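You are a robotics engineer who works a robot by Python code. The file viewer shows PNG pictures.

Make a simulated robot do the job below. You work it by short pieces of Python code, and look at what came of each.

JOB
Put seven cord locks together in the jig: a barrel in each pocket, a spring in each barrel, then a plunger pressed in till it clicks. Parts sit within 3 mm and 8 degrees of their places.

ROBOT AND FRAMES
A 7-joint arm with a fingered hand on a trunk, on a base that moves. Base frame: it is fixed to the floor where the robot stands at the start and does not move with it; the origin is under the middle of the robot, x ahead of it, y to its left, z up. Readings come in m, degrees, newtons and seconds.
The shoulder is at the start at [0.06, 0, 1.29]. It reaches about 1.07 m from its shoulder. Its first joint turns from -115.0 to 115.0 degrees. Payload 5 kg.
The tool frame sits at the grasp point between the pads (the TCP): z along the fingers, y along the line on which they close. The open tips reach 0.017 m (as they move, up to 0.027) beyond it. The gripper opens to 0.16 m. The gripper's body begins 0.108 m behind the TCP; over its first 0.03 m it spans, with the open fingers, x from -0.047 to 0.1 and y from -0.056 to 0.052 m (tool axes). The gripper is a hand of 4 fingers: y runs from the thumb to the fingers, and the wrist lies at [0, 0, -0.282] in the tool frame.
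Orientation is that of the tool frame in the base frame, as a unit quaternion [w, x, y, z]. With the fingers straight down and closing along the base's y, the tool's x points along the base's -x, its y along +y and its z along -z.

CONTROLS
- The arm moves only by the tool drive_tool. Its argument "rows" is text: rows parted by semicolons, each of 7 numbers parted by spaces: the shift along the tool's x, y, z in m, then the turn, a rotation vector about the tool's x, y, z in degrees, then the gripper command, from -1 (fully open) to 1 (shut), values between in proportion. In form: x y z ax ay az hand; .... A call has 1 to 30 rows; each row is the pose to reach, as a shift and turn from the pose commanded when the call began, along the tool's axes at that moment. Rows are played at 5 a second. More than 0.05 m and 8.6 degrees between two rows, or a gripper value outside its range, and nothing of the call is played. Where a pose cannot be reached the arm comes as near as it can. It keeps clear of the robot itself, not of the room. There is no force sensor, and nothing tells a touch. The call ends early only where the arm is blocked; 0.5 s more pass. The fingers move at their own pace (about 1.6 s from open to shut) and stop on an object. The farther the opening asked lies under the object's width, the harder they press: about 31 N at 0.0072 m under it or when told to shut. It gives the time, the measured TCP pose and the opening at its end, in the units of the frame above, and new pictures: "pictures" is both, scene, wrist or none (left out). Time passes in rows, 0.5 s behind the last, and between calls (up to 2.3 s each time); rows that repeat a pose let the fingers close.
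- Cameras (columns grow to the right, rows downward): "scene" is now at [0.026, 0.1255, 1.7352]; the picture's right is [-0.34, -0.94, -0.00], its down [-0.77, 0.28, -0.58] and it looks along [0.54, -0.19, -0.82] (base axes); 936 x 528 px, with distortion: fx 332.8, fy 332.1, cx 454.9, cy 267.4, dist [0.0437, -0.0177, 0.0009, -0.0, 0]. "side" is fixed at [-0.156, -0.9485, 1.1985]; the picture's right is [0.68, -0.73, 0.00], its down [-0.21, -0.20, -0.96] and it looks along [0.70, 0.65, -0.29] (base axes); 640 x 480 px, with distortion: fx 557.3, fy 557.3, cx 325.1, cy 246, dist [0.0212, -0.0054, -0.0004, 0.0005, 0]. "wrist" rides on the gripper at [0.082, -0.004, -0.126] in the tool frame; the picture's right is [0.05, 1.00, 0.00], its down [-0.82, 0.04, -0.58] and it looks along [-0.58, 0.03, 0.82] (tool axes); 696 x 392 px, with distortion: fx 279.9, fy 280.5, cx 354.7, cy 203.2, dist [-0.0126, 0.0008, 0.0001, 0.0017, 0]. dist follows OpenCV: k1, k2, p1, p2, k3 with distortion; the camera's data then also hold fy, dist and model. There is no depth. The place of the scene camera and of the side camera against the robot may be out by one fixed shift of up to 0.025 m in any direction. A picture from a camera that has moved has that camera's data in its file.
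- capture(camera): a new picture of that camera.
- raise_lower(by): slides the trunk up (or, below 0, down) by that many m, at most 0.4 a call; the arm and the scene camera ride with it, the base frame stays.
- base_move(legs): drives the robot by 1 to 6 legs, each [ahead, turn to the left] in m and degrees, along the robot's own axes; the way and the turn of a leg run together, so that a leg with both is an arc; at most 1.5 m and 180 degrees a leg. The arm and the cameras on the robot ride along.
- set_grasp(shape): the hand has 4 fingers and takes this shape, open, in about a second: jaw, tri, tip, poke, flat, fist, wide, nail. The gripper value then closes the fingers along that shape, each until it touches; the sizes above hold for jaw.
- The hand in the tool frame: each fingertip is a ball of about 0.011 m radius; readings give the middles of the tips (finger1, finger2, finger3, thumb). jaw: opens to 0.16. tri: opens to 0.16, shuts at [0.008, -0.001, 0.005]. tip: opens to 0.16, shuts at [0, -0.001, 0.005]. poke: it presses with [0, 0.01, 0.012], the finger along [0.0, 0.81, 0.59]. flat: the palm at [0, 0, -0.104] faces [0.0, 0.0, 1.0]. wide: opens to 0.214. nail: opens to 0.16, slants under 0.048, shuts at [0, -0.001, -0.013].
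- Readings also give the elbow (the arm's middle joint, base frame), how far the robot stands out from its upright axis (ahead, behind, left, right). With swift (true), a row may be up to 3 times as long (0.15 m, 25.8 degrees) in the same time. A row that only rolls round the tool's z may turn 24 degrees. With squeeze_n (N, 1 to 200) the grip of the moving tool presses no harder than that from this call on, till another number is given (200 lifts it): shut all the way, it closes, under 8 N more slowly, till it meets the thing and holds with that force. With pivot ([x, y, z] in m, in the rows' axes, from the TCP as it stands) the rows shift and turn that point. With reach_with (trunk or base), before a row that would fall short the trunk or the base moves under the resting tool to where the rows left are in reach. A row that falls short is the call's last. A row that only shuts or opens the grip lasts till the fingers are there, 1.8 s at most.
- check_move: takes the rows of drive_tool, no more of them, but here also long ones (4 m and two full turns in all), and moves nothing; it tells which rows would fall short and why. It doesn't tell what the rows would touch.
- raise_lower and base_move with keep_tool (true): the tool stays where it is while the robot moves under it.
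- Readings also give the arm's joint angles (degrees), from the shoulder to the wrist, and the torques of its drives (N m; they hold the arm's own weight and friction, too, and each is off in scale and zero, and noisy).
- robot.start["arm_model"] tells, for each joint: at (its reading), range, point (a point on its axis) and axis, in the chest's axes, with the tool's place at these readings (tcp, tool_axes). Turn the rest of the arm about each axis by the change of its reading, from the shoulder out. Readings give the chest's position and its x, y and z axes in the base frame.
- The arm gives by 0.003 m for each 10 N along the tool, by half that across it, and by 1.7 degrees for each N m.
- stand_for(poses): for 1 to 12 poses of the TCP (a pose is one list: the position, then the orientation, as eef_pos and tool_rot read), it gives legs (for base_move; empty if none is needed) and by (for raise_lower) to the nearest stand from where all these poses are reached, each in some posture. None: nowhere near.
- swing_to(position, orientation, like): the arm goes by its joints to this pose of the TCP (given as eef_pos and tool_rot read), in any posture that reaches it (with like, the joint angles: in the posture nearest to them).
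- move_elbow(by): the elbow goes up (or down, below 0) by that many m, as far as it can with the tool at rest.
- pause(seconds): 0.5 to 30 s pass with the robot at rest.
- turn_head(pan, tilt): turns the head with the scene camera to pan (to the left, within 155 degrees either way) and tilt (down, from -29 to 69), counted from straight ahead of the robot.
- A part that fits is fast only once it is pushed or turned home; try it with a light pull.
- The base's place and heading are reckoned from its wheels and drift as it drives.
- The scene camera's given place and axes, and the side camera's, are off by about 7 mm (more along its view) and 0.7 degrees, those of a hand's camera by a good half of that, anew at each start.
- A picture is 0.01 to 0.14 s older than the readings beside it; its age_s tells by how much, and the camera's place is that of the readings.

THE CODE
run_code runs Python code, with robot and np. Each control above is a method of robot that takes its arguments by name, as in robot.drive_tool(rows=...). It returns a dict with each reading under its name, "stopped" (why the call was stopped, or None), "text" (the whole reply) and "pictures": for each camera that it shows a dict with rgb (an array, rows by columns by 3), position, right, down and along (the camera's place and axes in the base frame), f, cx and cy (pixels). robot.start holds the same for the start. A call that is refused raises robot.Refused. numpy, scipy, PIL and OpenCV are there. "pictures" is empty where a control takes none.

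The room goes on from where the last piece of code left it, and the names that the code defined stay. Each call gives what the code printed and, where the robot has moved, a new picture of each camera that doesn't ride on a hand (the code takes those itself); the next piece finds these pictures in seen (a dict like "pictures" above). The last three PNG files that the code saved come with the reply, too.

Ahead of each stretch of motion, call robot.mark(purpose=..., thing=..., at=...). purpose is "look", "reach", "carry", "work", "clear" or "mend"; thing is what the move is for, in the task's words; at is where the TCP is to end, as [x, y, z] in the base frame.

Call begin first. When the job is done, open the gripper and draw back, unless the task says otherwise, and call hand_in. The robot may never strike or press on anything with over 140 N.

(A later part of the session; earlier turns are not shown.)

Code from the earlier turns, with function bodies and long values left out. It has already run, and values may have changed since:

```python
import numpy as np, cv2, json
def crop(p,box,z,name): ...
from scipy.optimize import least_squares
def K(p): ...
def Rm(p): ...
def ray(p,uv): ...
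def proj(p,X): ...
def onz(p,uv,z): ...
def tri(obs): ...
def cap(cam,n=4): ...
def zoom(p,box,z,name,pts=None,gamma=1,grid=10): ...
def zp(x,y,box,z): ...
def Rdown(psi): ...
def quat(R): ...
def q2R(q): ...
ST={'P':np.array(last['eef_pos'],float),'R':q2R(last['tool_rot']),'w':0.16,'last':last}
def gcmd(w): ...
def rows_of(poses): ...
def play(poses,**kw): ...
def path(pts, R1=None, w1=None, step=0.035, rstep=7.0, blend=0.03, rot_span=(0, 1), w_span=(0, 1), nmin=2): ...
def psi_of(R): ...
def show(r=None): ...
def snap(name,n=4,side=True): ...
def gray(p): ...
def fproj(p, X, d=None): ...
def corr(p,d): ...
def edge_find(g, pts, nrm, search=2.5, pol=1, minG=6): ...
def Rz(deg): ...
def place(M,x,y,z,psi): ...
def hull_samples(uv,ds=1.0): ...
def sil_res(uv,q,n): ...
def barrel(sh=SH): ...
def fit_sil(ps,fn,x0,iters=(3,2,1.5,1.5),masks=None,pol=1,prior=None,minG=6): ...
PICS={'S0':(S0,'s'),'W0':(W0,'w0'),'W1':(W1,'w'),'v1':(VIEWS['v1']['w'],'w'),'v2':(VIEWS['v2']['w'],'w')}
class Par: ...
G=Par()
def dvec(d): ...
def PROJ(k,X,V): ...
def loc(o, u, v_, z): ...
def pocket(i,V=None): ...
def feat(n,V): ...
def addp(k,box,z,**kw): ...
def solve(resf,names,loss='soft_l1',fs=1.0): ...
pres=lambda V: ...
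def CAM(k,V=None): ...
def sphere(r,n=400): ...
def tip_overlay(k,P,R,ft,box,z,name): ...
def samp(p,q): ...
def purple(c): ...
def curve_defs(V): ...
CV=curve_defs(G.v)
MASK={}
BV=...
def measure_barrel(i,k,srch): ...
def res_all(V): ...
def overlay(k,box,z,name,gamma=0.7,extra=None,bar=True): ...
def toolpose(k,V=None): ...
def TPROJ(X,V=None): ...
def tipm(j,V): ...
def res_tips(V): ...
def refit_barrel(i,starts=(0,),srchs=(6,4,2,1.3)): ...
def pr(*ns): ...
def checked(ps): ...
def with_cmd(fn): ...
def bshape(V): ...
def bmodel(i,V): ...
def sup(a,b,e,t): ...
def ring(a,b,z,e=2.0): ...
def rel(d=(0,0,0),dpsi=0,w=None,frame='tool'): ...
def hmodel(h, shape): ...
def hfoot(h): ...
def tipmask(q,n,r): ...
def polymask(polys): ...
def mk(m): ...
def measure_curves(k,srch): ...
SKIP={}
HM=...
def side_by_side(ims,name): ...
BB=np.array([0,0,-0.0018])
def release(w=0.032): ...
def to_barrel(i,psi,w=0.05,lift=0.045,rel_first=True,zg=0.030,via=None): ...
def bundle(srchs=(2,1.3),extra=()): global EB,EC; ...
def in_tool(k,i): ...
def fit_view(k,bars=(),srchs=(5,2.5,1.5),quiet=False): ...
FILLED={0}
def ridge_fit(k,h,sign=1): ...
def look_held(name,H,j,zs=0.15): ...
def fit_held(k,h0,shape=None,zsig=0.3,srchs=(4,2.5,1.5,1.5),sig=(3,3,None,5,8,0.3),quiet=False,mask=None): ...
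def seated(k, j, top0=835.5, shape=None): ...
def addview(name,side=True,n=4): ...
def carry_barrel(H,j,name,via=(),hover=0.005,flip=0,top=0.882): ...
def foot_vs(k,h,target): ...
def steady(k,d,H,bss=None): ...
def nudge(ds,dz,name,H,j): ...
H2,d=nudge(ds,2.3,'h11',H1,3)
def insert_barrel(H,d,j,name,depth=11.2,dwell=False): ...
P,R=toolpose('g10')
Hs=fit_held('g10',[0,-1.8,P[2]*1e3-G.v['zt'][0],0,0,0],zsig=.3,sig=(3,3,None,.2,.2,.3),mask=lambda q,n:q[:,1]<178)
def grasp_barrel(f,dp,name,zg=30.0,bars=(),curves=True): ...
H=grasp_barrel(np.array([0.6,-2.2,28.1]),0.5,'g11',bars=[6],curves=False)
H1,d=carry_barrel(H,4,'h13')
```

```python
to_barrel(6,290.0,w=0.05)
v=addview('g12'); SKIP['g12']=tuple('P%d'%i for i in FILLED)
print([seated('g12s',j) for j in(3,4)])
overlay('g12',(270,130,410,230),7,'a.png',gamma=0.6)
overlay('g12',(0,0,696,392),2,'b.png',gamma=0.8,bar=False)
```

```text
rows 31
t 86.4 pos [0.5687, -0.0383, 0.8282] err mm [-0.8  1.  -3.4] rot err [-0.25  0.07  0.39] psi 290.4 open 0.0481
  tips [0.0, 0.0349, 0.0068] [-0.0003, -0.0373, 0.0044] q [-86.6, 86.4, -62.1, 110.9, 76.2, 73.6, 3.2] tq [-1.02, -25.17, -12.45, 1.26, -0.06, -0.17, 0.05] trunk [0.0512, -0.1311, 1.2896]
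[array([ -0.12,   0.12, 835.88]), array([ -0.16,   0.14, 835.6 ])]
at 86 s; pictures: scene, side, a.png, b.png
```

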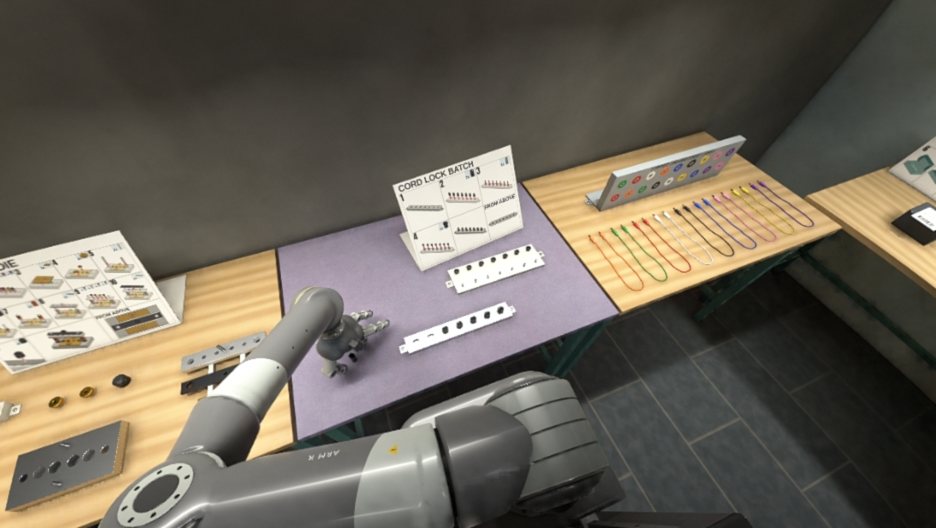

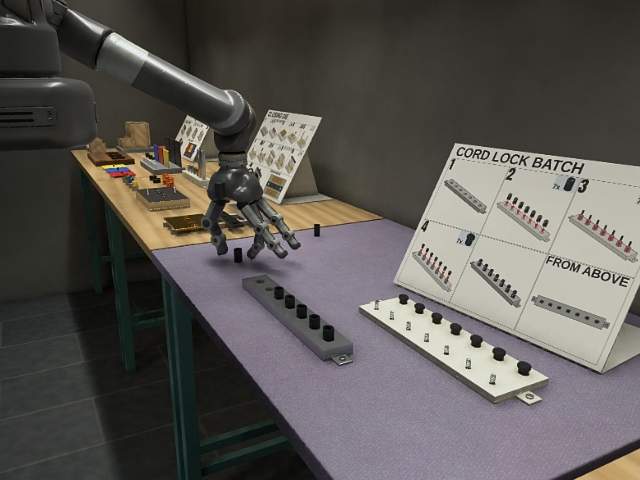

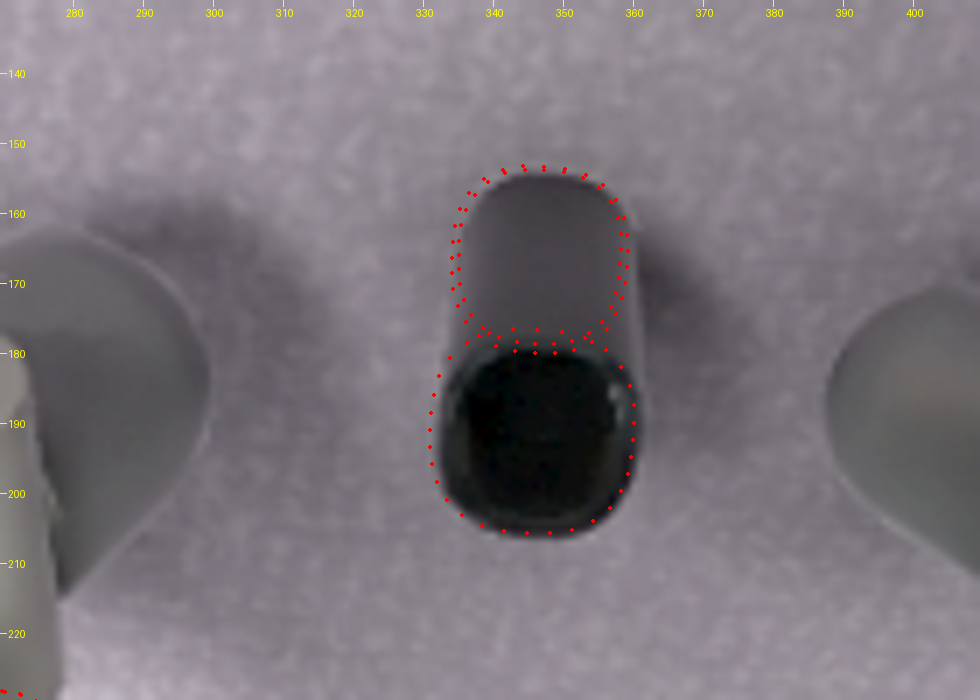

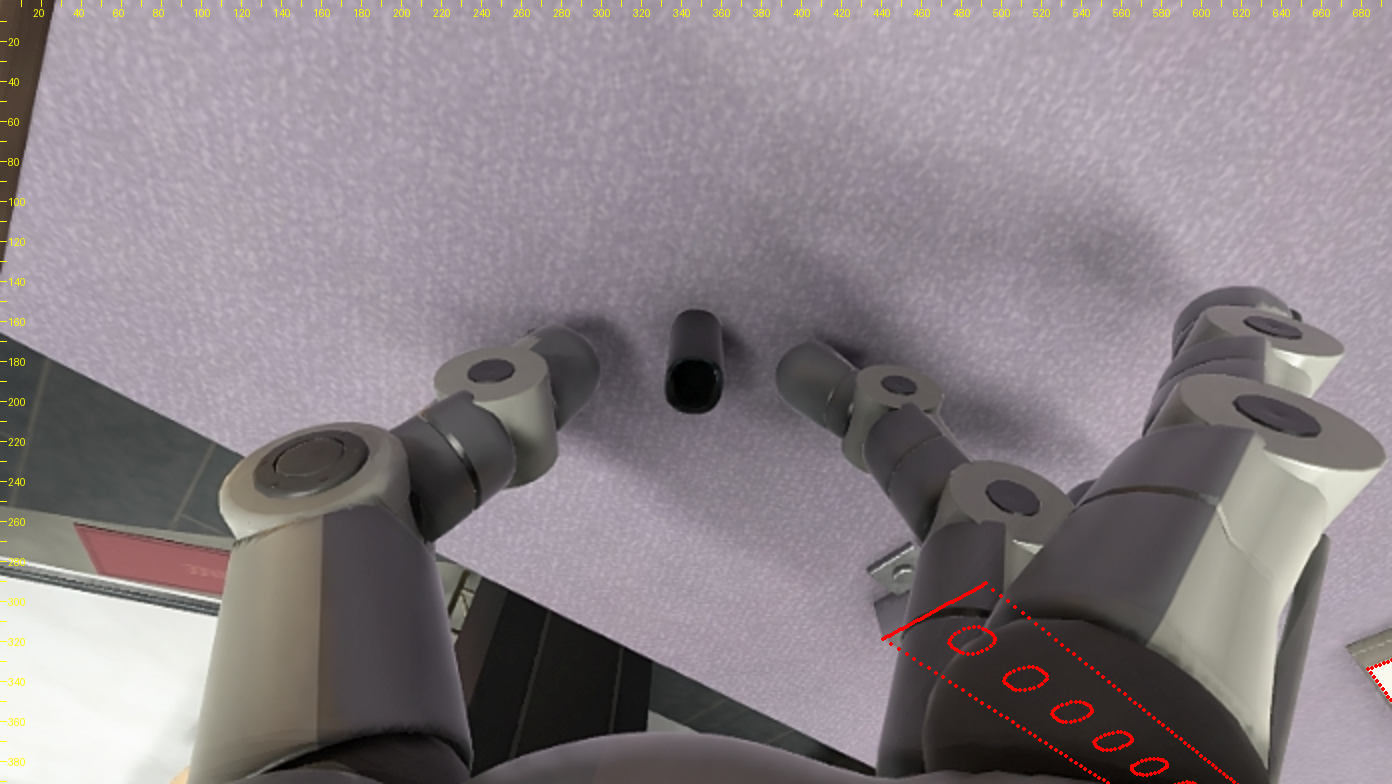

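```python
SKIP['g12']=tuple(CV)
P,R=toolpose('g12'); print(P*1e3,psi_of(R))
Hs=fit_held('g12',[0,1,P[2]*1e3-G.v['zt'][0],0,0,0],zsig=.5,sig=(3,3,None,.2,.2,6))
fit_view('g12',[6]); f,dp=in_tool('g12',6)
dp=0.5*(dp-Hs[5]); print(dp)
H=grasp_barrel(f,dp,'g13',curves=False)
H1,d=carry_barrel(H,5,'h15',flip=180)
```

```text
[568.5894 -38.5225 829.1278] 290.25520779206346
g12 held [ 0.07  1.58 29.17  0.02  0.03  1.75] foot [ 0.08  1.57 29.17] n 162 rms 0.22
g12 n [-0.32 -1.18  0.34  0.01 -0.11 -0.08] +- [0.18 0.2  0.22] pts 117 rms 1.16 []
tool [568.97 -37.87 829.08] psi 290.3 foot in tool [ 0.02  1.5  29.25] dpsi -0.5
-1.1152191348328961
t 89.1 pos [0.5688, -0.0414, 0.8285] err mm [-1.6  0.3 -3.9] rot err [-0.36  0.06  0.45] psi 289.3 open 0.0133
  tips [-0.0004, 0.0146, 0.0061] [0.0003, -0.0187, 0.0038] q [-86.4, 86.5, -62.1, 110.8, 76.2, 73.7, 4.0] tq [-1.04, -24.75, -12.94, 0.82, -0.1, -0.16, 0.08] trunk [0.0512, -0.1312, 1.2896]
g13 held [-0.17 -1.17 28.67  1.42  0.07  0.03] foot [-0.14 -1.76 28.66] n 71 rms 0.18
rows 16
t 92.5 pos [0.4735, -0.244, 0.8496] err mm [-2.7  0.9 -3.6] rot err [-0.29  0.21 -0.11] psi 340.5 open 0.0134
  tips [-0.0004, 0.0146, 0.0061] [0.0003, -0.0187, 0.0038] q [-63.6, 78.5, -57.7, 128.5, 82.8, 67.4, -84.8] tq [-1.19, -21.75, -11.57, 2.08, 0.02, -0.17, 0.08] trunk [0.0526, -0.1308, 1.2922]
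h15 held [ 0.21 -0.77 28.67  2.12 -0.96  0.01] foot [-0.19 -1.65 28.65] n 89 rms 0.20
h15 tool [ 474.3  -243.26  849.81] FOOT-TARGET [ 0.69 -2.32 -3.46] dpsi -0.0 lean [-1.3 -2.2] bias [-1.95  1.64 -3.35] [-0.29  0.2  -0.  ]
at 93 s; pictures: scene, side, b.png, a.png
```

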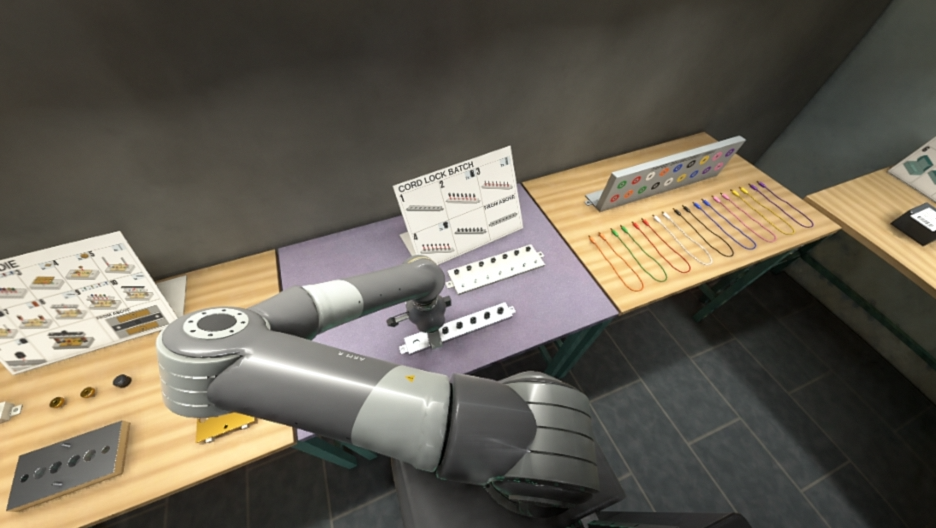

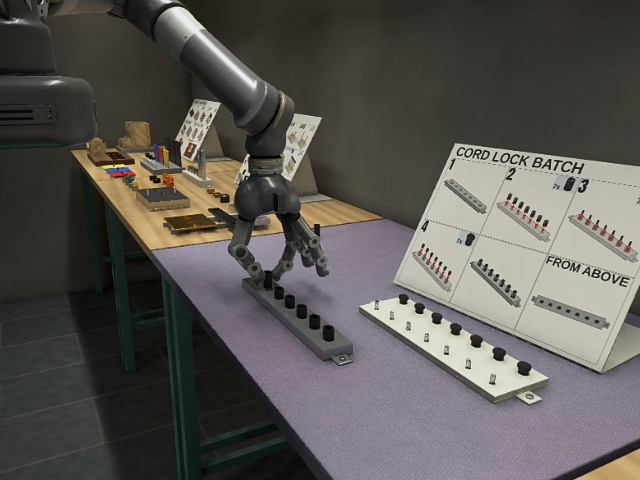

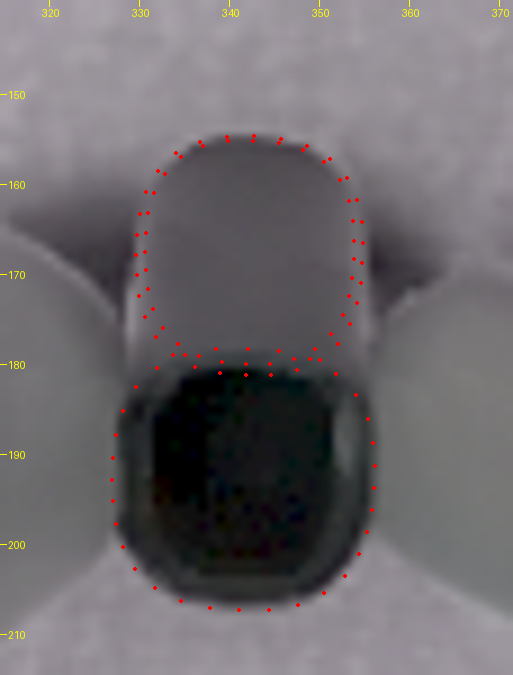

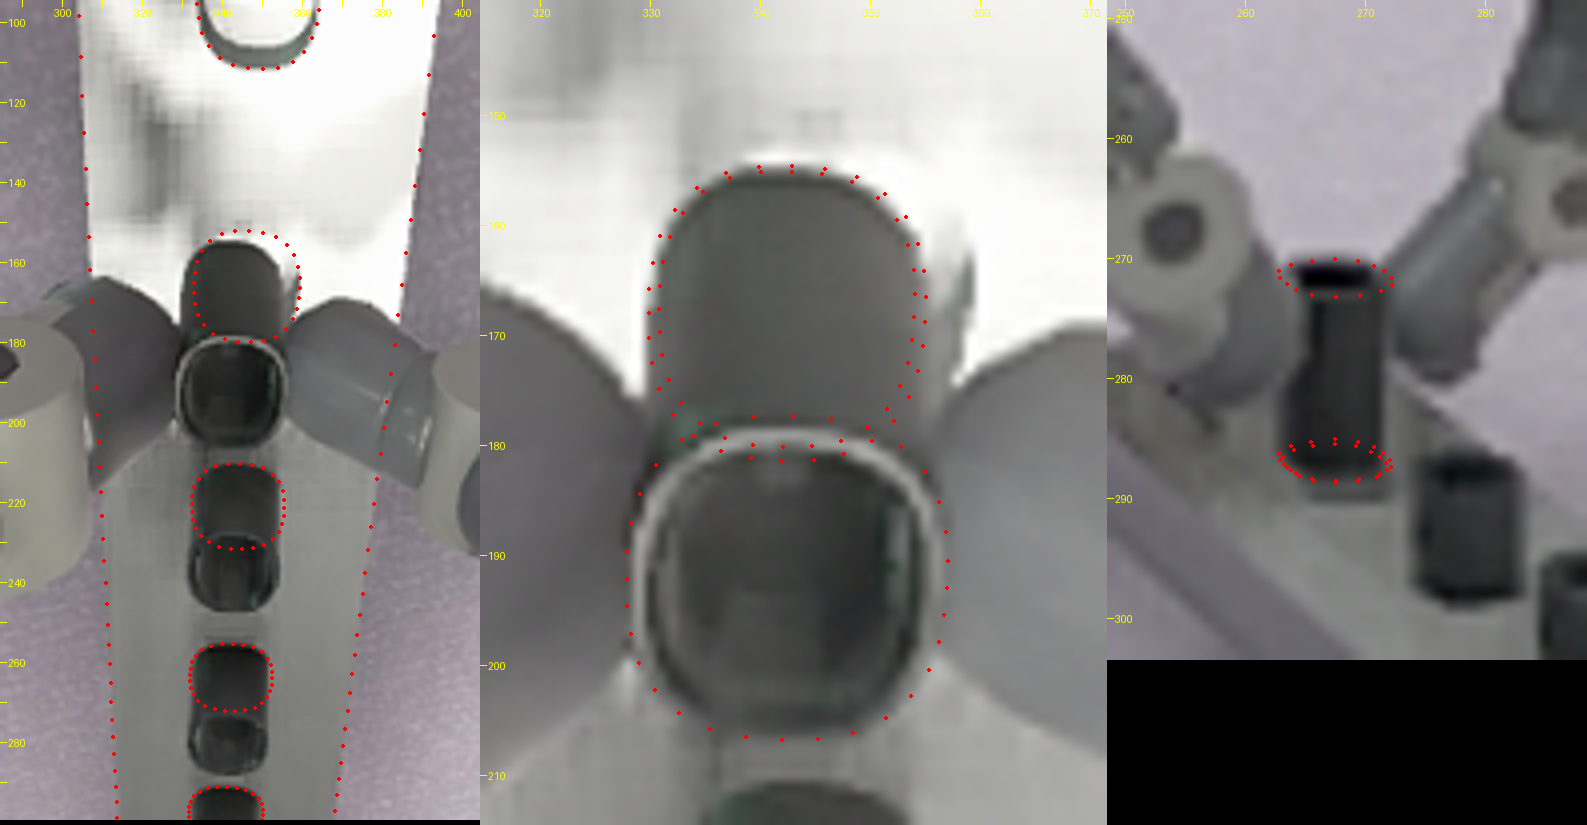

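```python
robot.mark(purpose='carry',thing='barrel',at=(pocket(5)+[0,0,0.019]).tolist())
H2,d=nudge(d*[0.8,0.85,1],1.8,'h16',H1,5)
if np.hypot(*d[:2])<1.0 and d[2]<-0.3: insert_barrel(H2,d*[.7,.7,1],5,'h17',depth=10.2)
```

```text
t 93.0 pos [0.4761, -0.2447, 0.8477] err mm [-1.8  1.4 -3.7] rot err [-0.29  0.21 -0.11] psi 340.5 open 0.0134
  tips [-0.0004, 0.0146, 0.0061] [0.0003, -0.0187, 0.0038] q [-63.3, 78.8, -57.6, 128.0, 83.0, 67.4, -84.8] tq [-0.75, -21.85, -11.39, 1.68, -0.06, -0.02, 0.06] trunk [0.0527, -0.1309, 1.2922]
h16 held [ 0.38  0.14 28.62  4.8  -1.21  0.27] foot [-0.11 -1.84 28.53] n 85 rms 0.31
h16 tool [ 475.79 -244.28  847.76] FOOT-TARGET [ 0.32 -0.71 -1.52] dpsi -0.3 lean [-1.5 -4.8] bias [-2.14  1.8  -3.61] [-0.28  0.07  0.01]
t 94.4 pos [0.4761, -0.2456, 0.8368] err mm [-2.2  0.8 -2.8] rot err [-0.29  0.21 -0.11] psi 340.5 open 0.0134
  tips [-0.0004, 0.0146, 0.0061] [0.0003, -0.0187, 0.0038] q [-62.8, 79.9, -56.5, 127.2, 84.3, 67.0, -84.9] tq [-1.01, -21.23, -11.22, 1.73, 0.14, -0.11, 0.04] trunk [0.0524, -0.1307, 1.2922]
h17 tool [ 476.59 -244.91  837.38] FOOT-TARGET [-0.07  0.2   8.85] dpsi -0.4 lean [-1.6 -4.9] bias [-1.73  1.54 -2.26] [-0.36  0.22 -0.01]
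at 94 s; pictures: scene, side, a.png
```

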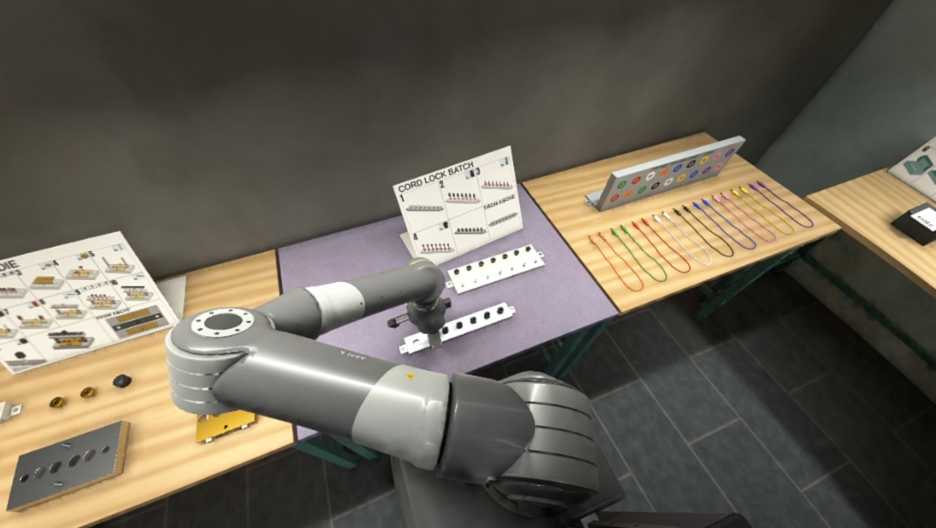

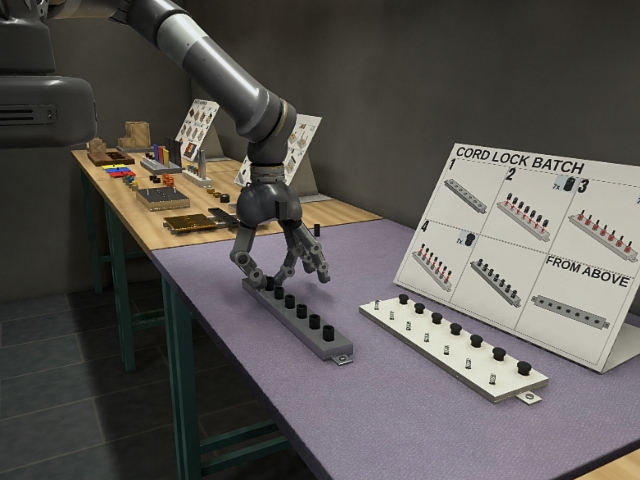

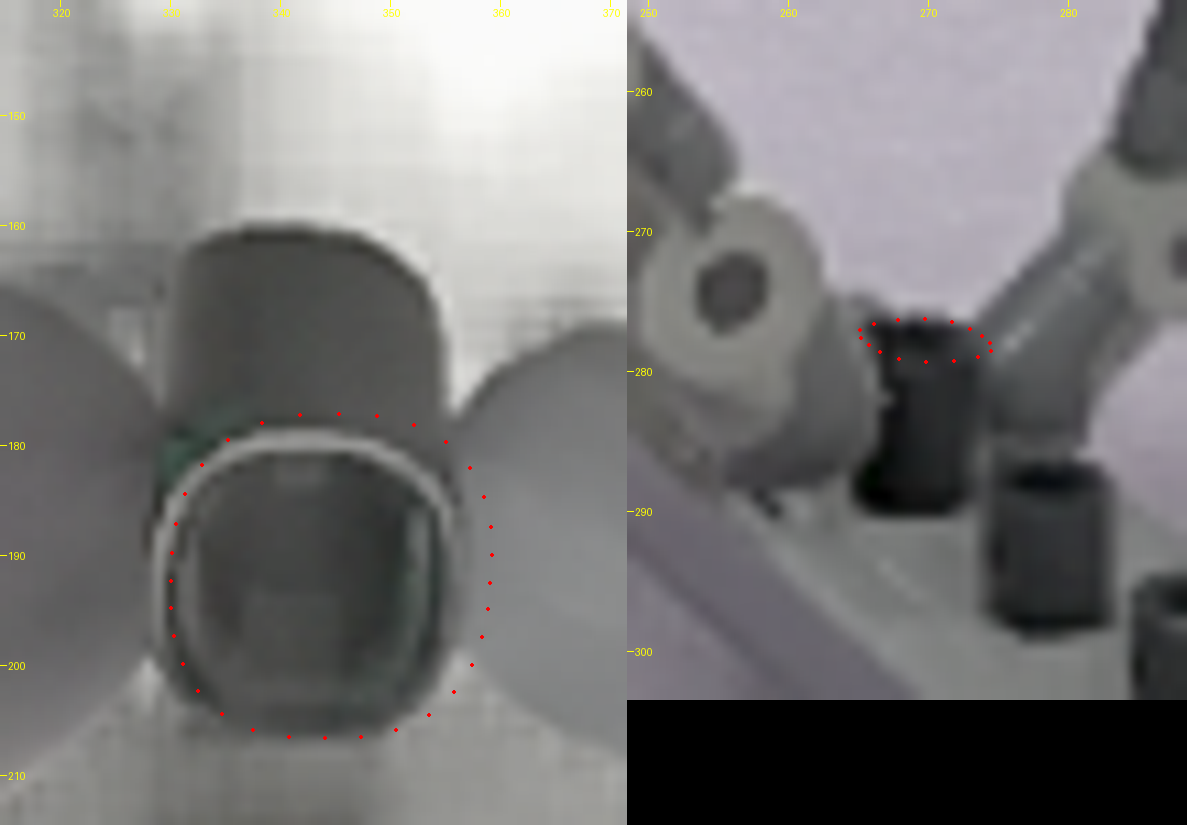

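```python
BB=np.array([0,0,-0.0028])
to_barrel(7,308.0,w=0.05)
v=addview('g14'); SKIP['g14']=tuple(CV)
print([seated('g14s',j) for j in(3,4,5)])
P,R=toolpose('g14'); print(P*1e3,psi_of(R)); f,dp=in_tool('g14',7)
overlay('g14',(270,130,410,230),7,'a.png',gamma=0.6)
overlay('g14',(0,0,696,392),2,'b.png',gamma=0.8,bar=False)
```

```text
rows 20
t 100.7 pos [0.8329, -0.0255, 0.8277] err mm [-2.2  1.1 -4.9] rot err [-0.36 -0.    0.07] psi 308.1 open 0.0487
  tips [0.0003, 0.0352, 0.0072] [-0.0004, -0.0374, 0.0037] q [-51.6, 98.5, -73.4, 41.2, 57.7, 86.2, 16.0] tq [-0.74, -38.01, -9.81, -1.33, -0.12, -0.28, 0.04] trunk [0.0525, -0.1302, 1.2918]
[array([ -0.12,   0.12, 835.89]), array([ -0.13,   0.12, 835.59]), array([ -0.12,   0.1 , 835.59])]
[832.7825 -24.7331 828.1767] 308.06433667455303
tool [832.78 -24.73 828.18] psi 308.1 foot in tool [ 0.77  2.72 28.35] dpsi -0.3
at 101 s; pictures: scene, side, a.png, b.png
```

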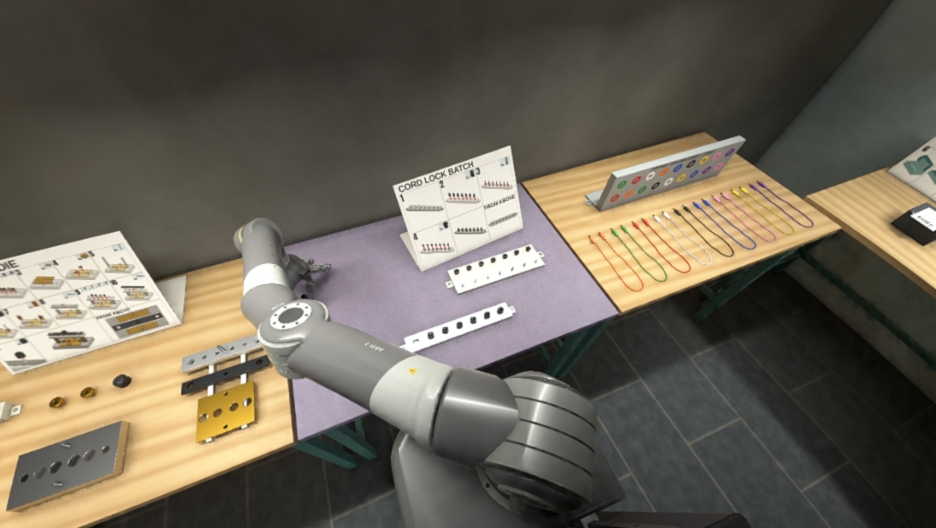

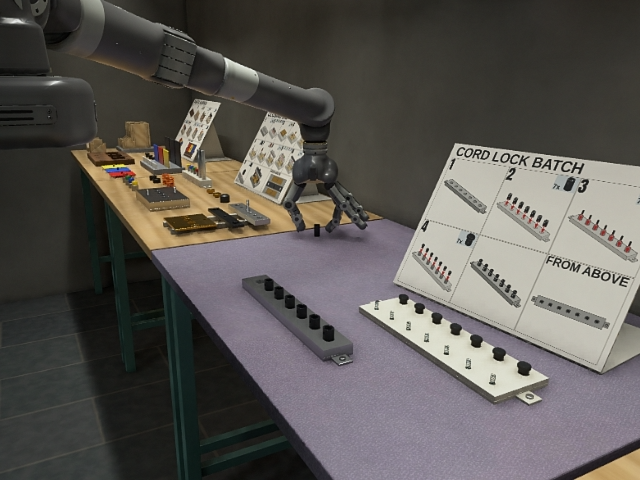

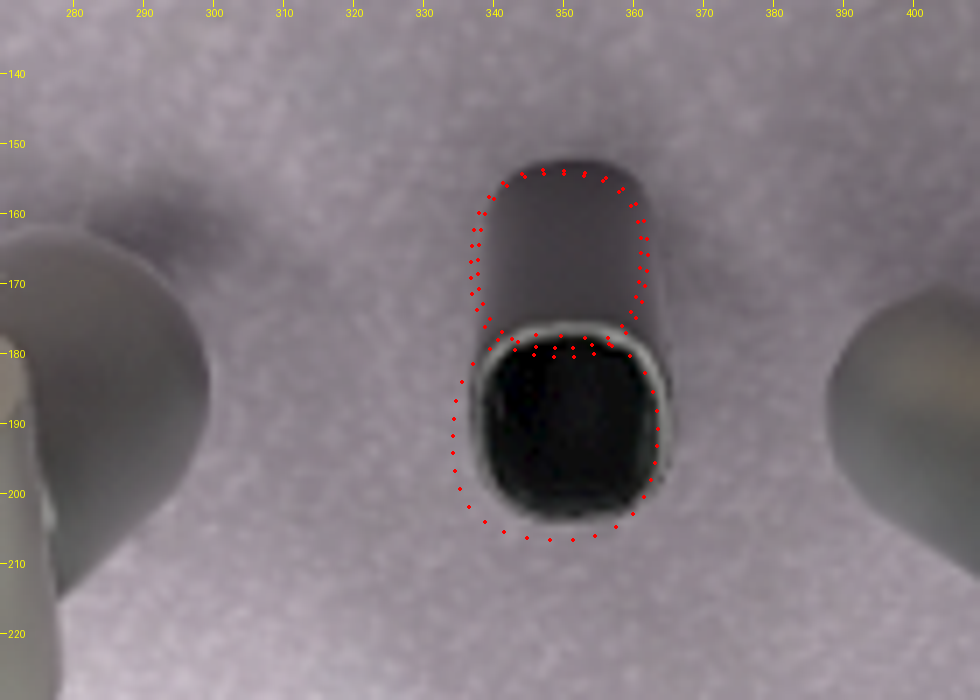

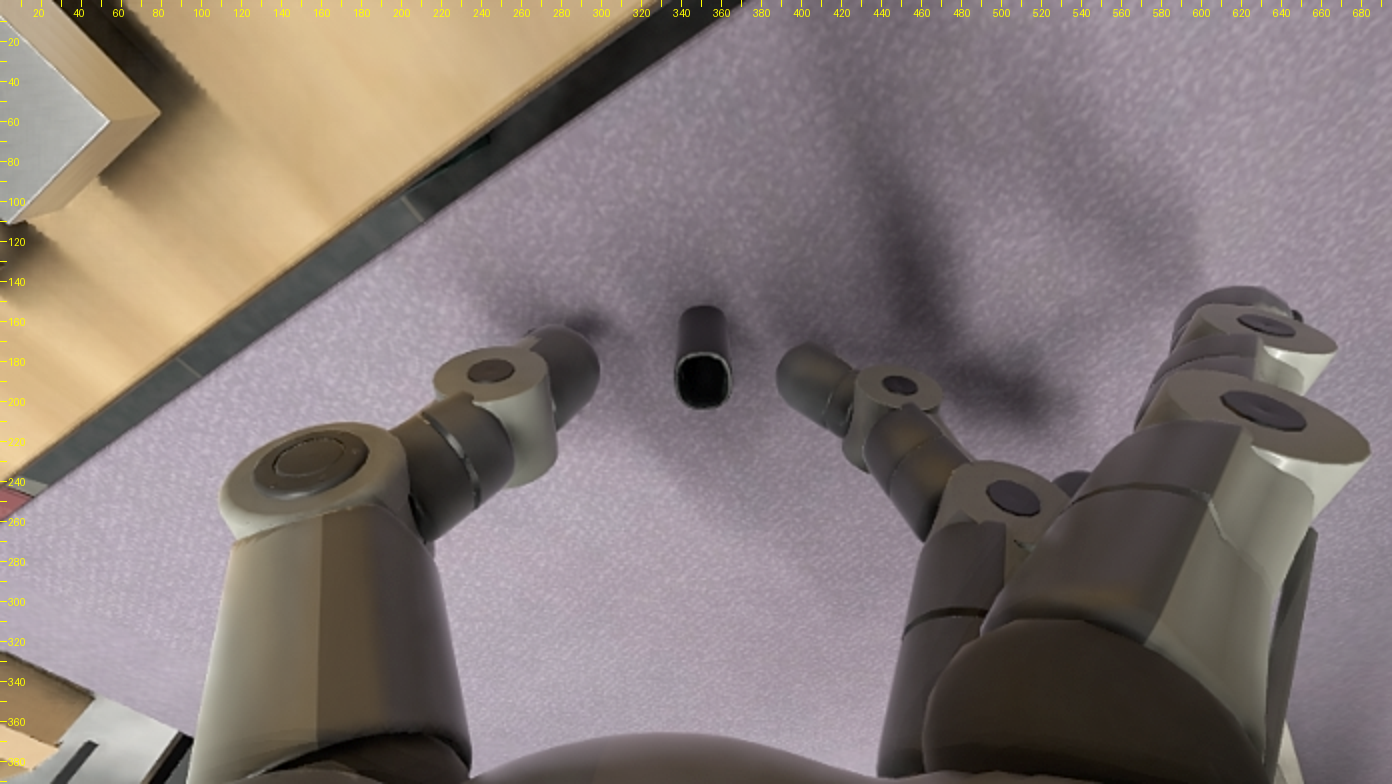

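```python
Hs=fit_held('g14',[1.5,3.7,P[2]*1e3-G.v['zt'][0],0,0,0],zsig=.3,sig=(3,3,None,.2,.2,.3),mask=lambda q,n:q[:,1]<177)
x=ridge_fit('g14',Hs,-1)
H=grasp_barrel(np.array([Hs[0]*0.9,Hs[1],Hs[2]]),-0.6*x[2],'g15',curves=False)
BB=np.array([-0.0006,0.0011,-0.002])
H1,d=carry_barrel(H,6,'h18',flip=0)
```

```text
g14 held [ 1.8   3.71 28.63 -0.    0.08 -0.01] foot [ 1.83  3.72 28.63] n 73 rms 0.28
g14 rim [ -0.73  -0.05 -14.62  -0.13  -0.37] +- [0.05 0.04 1.25 0.07 0.06] 58
Traceback (most recent call last):
  File "code52", line 4, in <module>
    H=grasp_barrel(np.array([Hs[0]*0.9,Hs[1],Hs[2]]),-0.6*x[2],'g15',curves=False)
  File "code46", line 6, in grasp_barrel
    play([a,(a[0],a[1],0.028),(a[0],a[1],0.0)],squeeze_n=7); show()
    ~~~~^^^^^^^^^^^^^^^^^^^^^^^^^^^^^^^^^^^^^^^^^^^^^^^^^^^
  File "code8", line 15, in play
    r=robot.drive_tool(rows=rows_of(ch),**kw)
Refused: row 1 steps farther than a row can; nothing moved
at 101 s; pictures: scene, side
```

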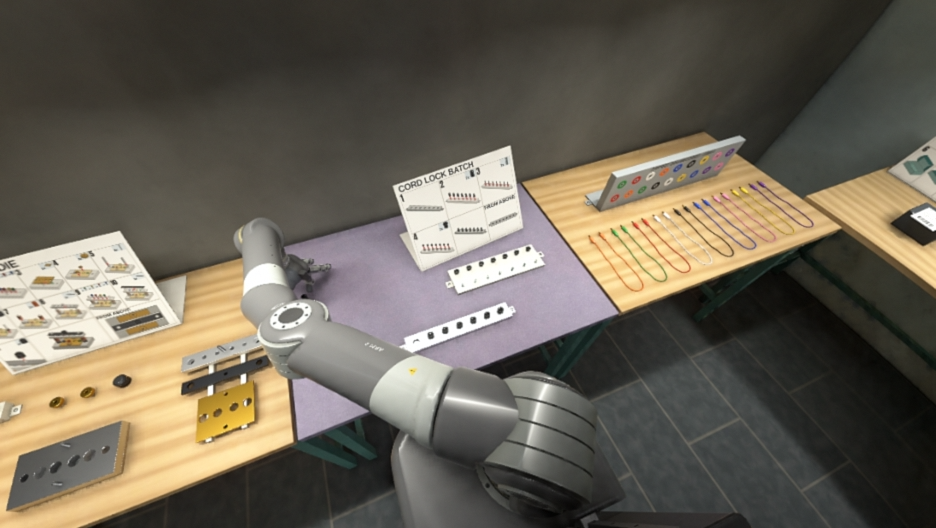

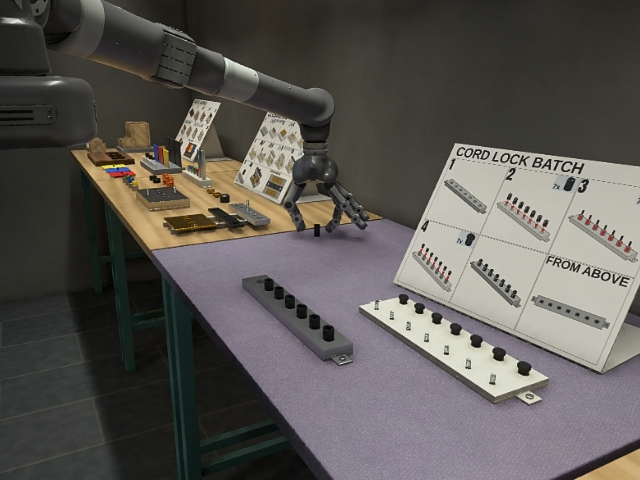

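```python
def hole_fit(k,h):
    p=PICS[k][0]; a,b_,hh,e=G.v['bsh']; t=np.linspace(0,1,96,endpoint=False)
    def cur(x):
        h2=np.array(h,float); h2[0]+=x[0];h2[1]+=x[1];h2[5]=x[2]
        return TPROJ(hmodel(h2,sup(a-x[3],b_-x[4],e,t)/1e3+[0,0,hh/1e3]))
    x=np.array([0,0,0,1.2,1.2])
    for it in range(3):
        pts,n=hull_samples(cur(x),.8); q,ok,_=edge_find(gray(p),pts,n,2,1,5)
        o=least_squares(lambda x:sil_res(cur(x),q[ok],n[ok])/.25,x,loss='soft_l1'); x=o.x
    print(k,x.round(2),np.sqrt(np.diag(np.linalg.inv(o.jac.T@o.jac))).round(2)); return x,cur(x)
x,pts=hole_fit('g14',Hs); hole_fit('g10',[0.79,-2.17,28.17,0,0,0]); hole_fit('g8',[1.03,-1.17,29.66,0,0,0])
print(fit_held('g14',Hs,zsig=.1,sig=(3,3,None,.2,.2,20),mask=lambda q,n:q[:,1]<177))
side_by_side([zoom(PICS['g14'][0],(330,146,372,210),14,None,gamma=0.5,pts=pts[::2]),zoom(PICS['g10'][0],(320,146,362,210),14,None,gamma=0.5)],'a.png')
```

```text
g14 [-0.36  0.3  -6.64  0.85  1.02] [0.03 0.03 0.83 0.03 0.03]
g10 [-0.2  -0.12  1.77  0.81  1.06] [0.03 0.02 0.75 0.04 0.02]
g8 [-0.49  0.17 -0.72  0.64  0.99] [0.03 0.03 0.79 0.03 0.03]
g14 held [ 1.8   3.73 28.66 -0.01  0.08 -0.02] foot [ 1.83  3.74 28.66] n 73 rms 0.28
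[ 1.799   3.7346 28.6588 -0.0099  0.0825 -0.0247]
at 101 s; pictures: a.png
```

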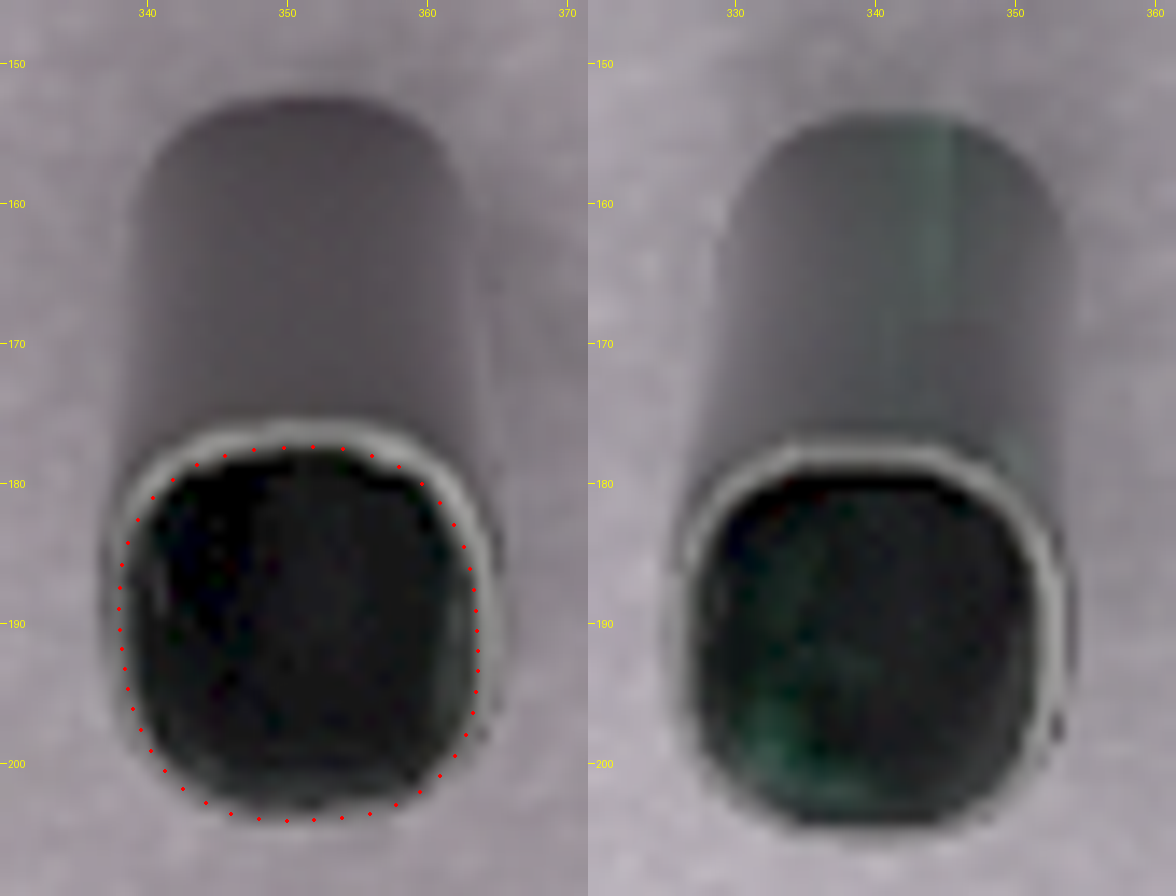

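```python
H=grasp_barrel(np.array([1.4,3.8,28.6]),6.0,'g15',curves=False)
x,_=hole_fit('g15',H)
BB=np.array([-0.0006,0.0011,-0.002])
H1,d=carry_barrel(H,6,'h18',flip=0)
```

```text
t 103.0 pos [0.8375, -0.0279, 0.8304] err mm [-1.7  1.6 -3.6] rot err [-0.02  0.36  0.16] psi 314.2 open 0.0147
  tips [-0.0006, 0.0146, 0.0048] [-0.0005, -0.0194, 0.0038] q [-49.9, 98.3, -72.7, 38.7, 56.2, 86.8, 10.7] tq [-0.94, -38.58, -9.69, -2.89, -0.14, -0.16, 0.06] trunk [0.0526, -0.1302, 1.2918]
g15 held [-0.31 -0.84 31.49  0.28 -0.22 -0.04] foot [-0.42 -0.97 31.49] n 82 rms 0.28
g15 [-0.76  0.29  0.08  0.78  1.1 ] [0.04 0.02 0.69 0.04 0.03]
rows 40
t 111.5 pos [0.4885, -0.2013, 0.8534] err mm [-0.5  1.9 -2.8] rot err [0.09 0.07 0.24] psi 160.9 open 0.0146
  tips [-0.0001, 0.0166, 0.0062] [-0.0005, -0.0194, 0.0038] q [-80.8, 101.7, -71.1, 127.9, 80.3, 99.6, 97.1] tq [-0.86, -19.5, -12.16, 5.68, -0.11, -0.11, 0.06] trunk [0.0519, -0.1295, 1.2906]
h18 held [-0.73 -0.4  31.45  2.27  0.68  0.33] foot [-0.41 -1.45 31.43] n 99 rms 0.19
h18 tool [ 489.14 -201.52  854.74] FOOT-TARGET [-0.86 -0.97 -5.61] dpsi -0.1 lean [ 0.6 -2.3] bias [ 0.15  1.68 -1.45] [ 0.11 -0.02  0.23]
at 112 s; pictures: scene, side, b.png, a.png
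```

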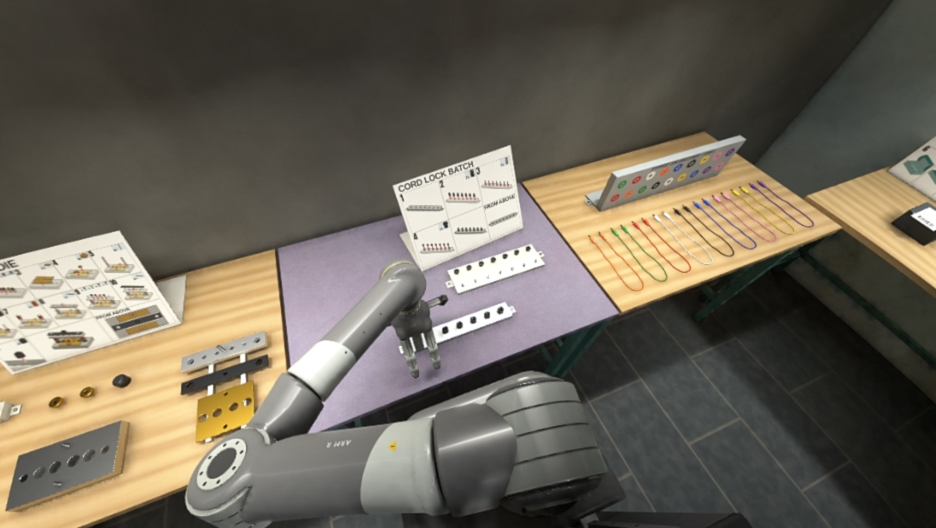

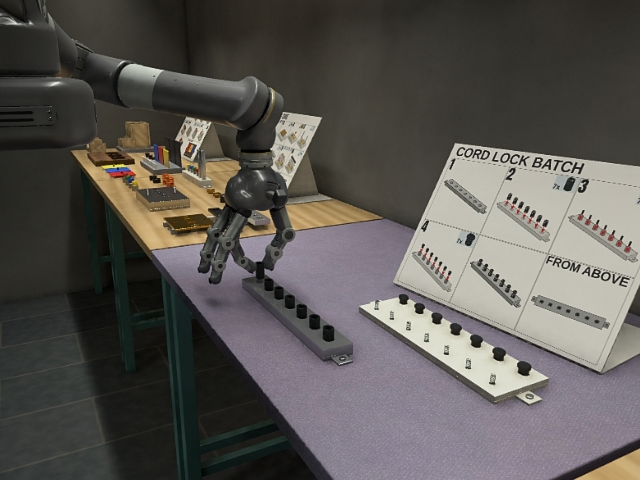

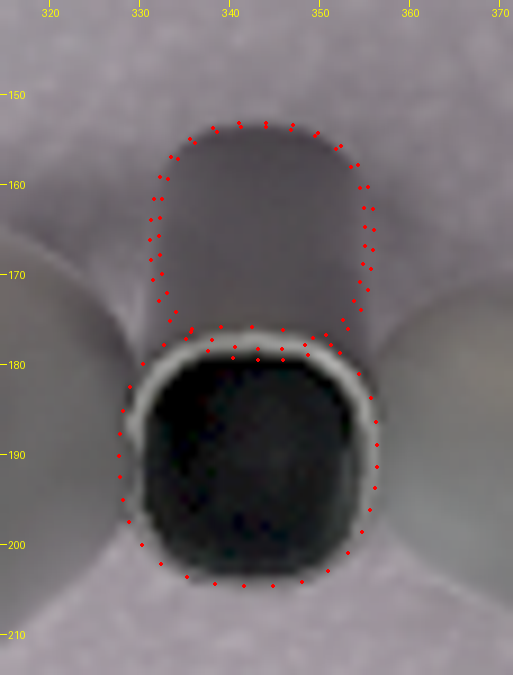

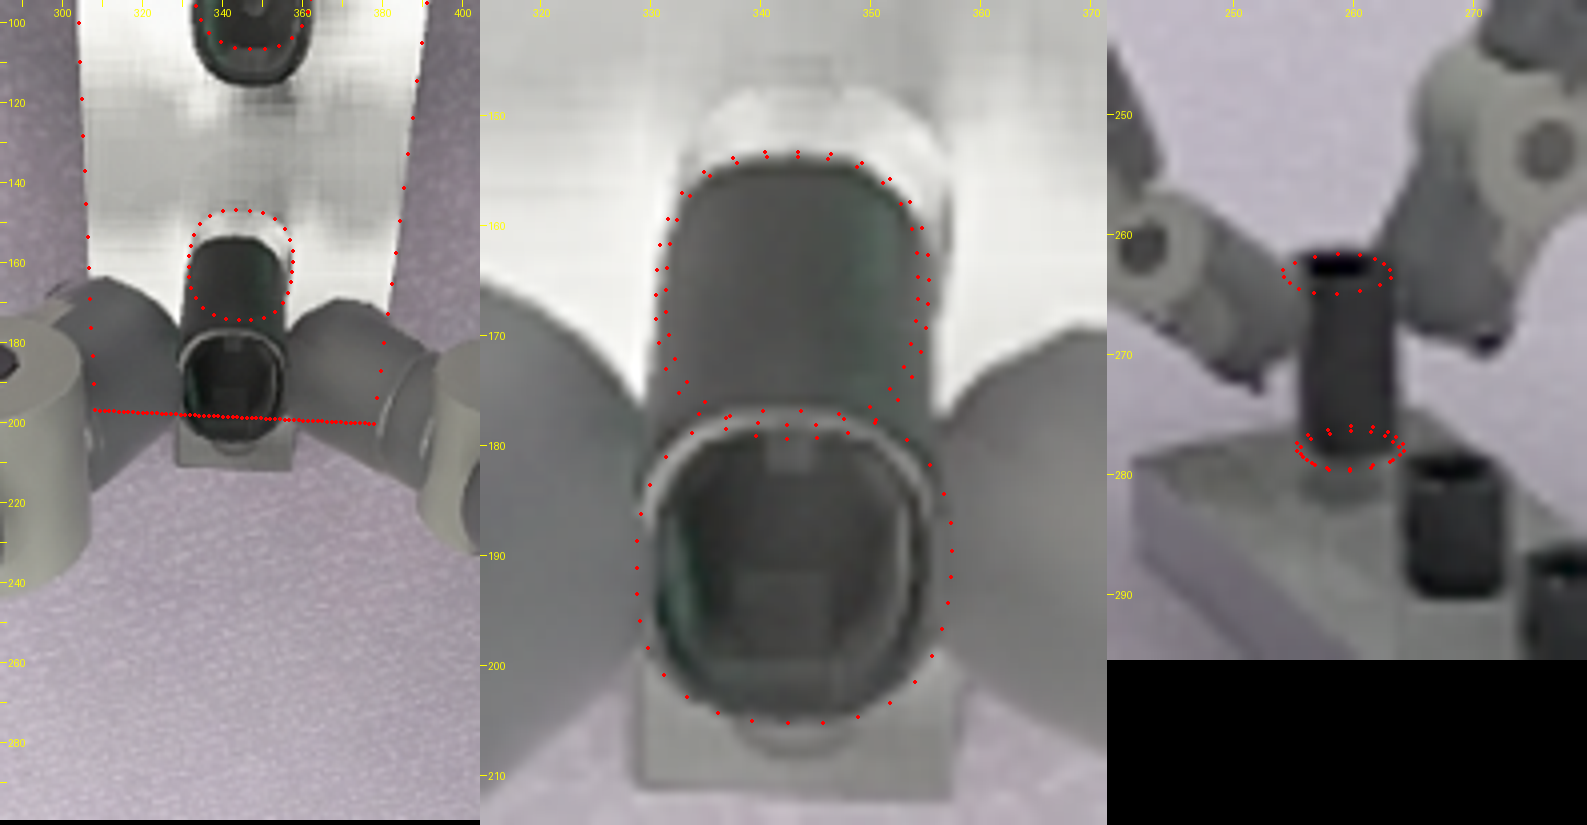

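```python
insert_barrel(H1,np.array([-0.4,-1.1,-5.9]),6,'h19')
```

```text
t 113.2 pos [0.4868, -0.2038, 0.8384] err mm [-1.  -0.6 -0.7] rot err [ 0.16 -0.03  0.24] psi 160.9 open 0.0139
  tips [-0.0007, 0.0155, 0.0067] [-0.0005, -0.0194, 0.0038] q [-80.3, 101.7, -68.8, 127.1, 83.0, 96.9, 97.8] tq [-0.79, -18.2, -11.62, 4.98, -0.31, -0.13, 0.1] trunk [0.0519, -0.1316, 1.2892]
h19 tool [ 487.08 -202.78  837.44] FOOT-TARGET [ 1.02  0.56 11.69] dpsi -0.1 lean [ 0.6 -2.3] bias [-0.75  0.44 -1.65] [ 0.09 -0.01  0.22]
at 113 s; pictures: scene, side, a.png
```

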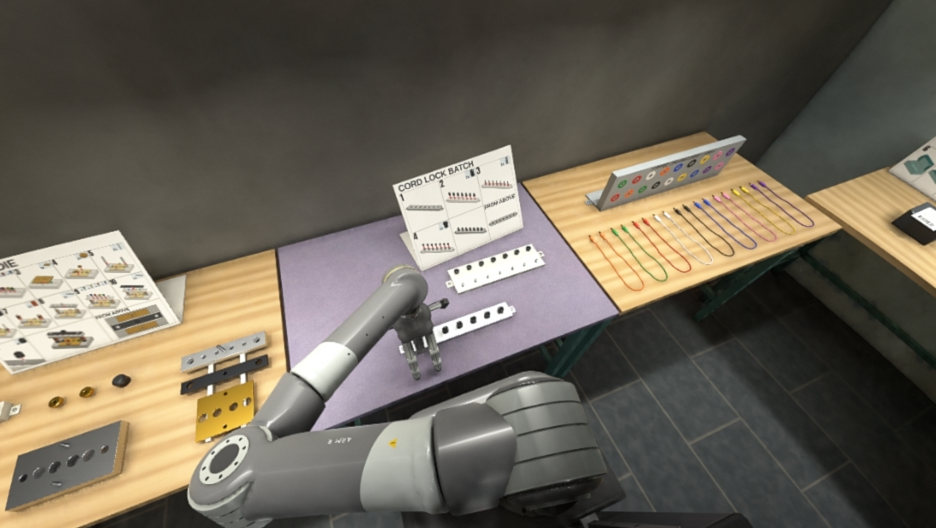

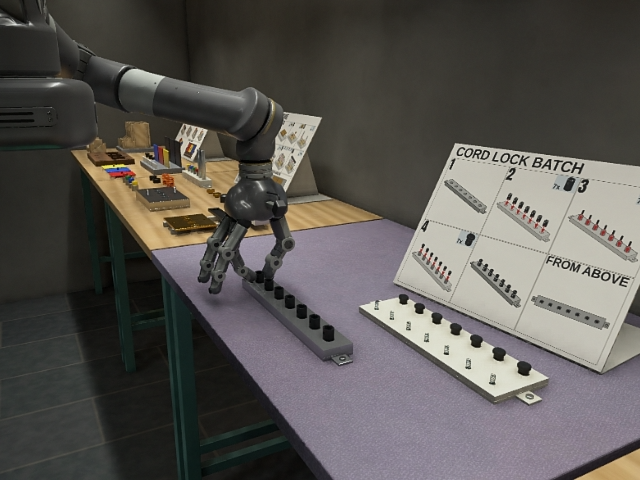

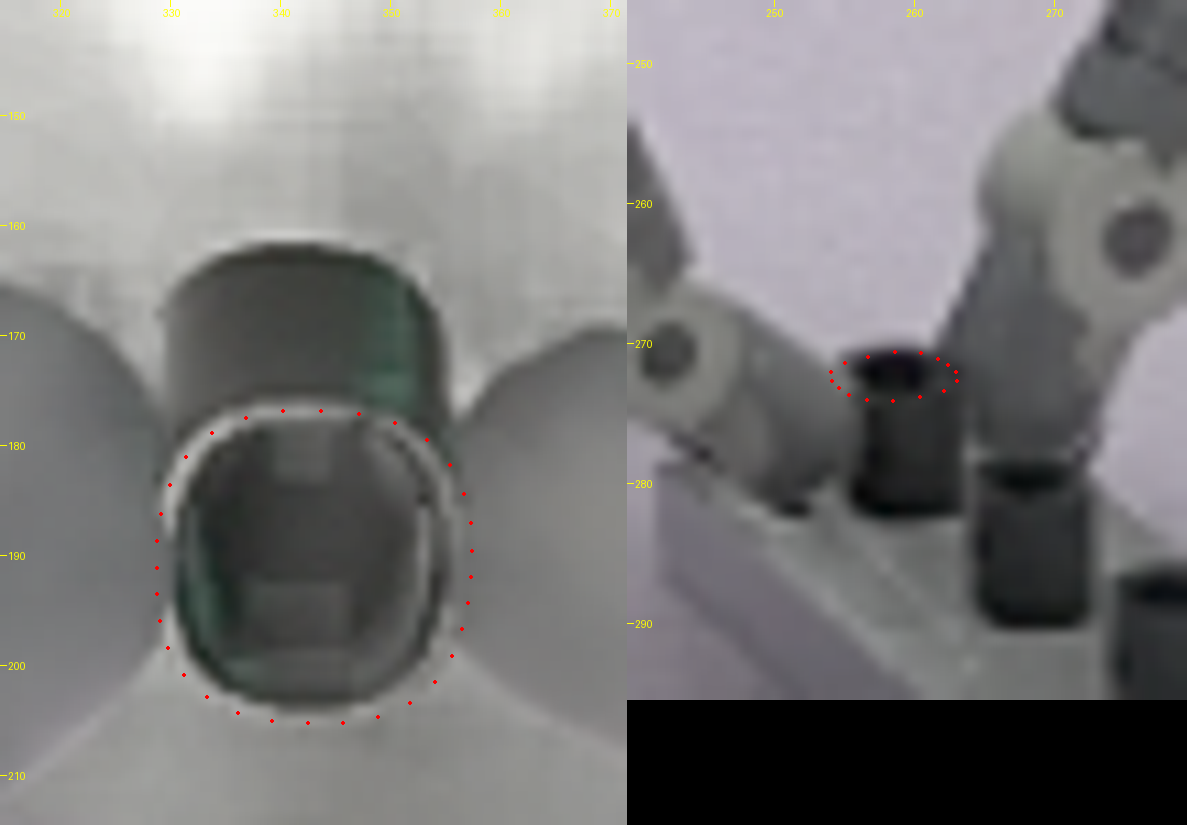

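```python
side_by_side([zoom(PICS['g4'][0],(125,25,180,68),14,None,gamma=1),zoom(PICS['g4'][0],(50,92,125,148),11,None,gamma=.5)],'a.png')
side_by_side([zoom(PICS['h3'][0],(60,15,125,60),12,None,gamma=1),zoom(PICS['h3'][0],(100,105,155,150),13,None,gamma=1)],'b.png')
side_by_side([zoom(PICS['g1'][0],(0,260,100,350),8,None,gamma=.55),zoom(PICS['g4'][0],(0,240,110,380),6,None,gamma=.8)],'c.png')
```

```text
at 113 s; pictures: a.png, b.png, c.png
```

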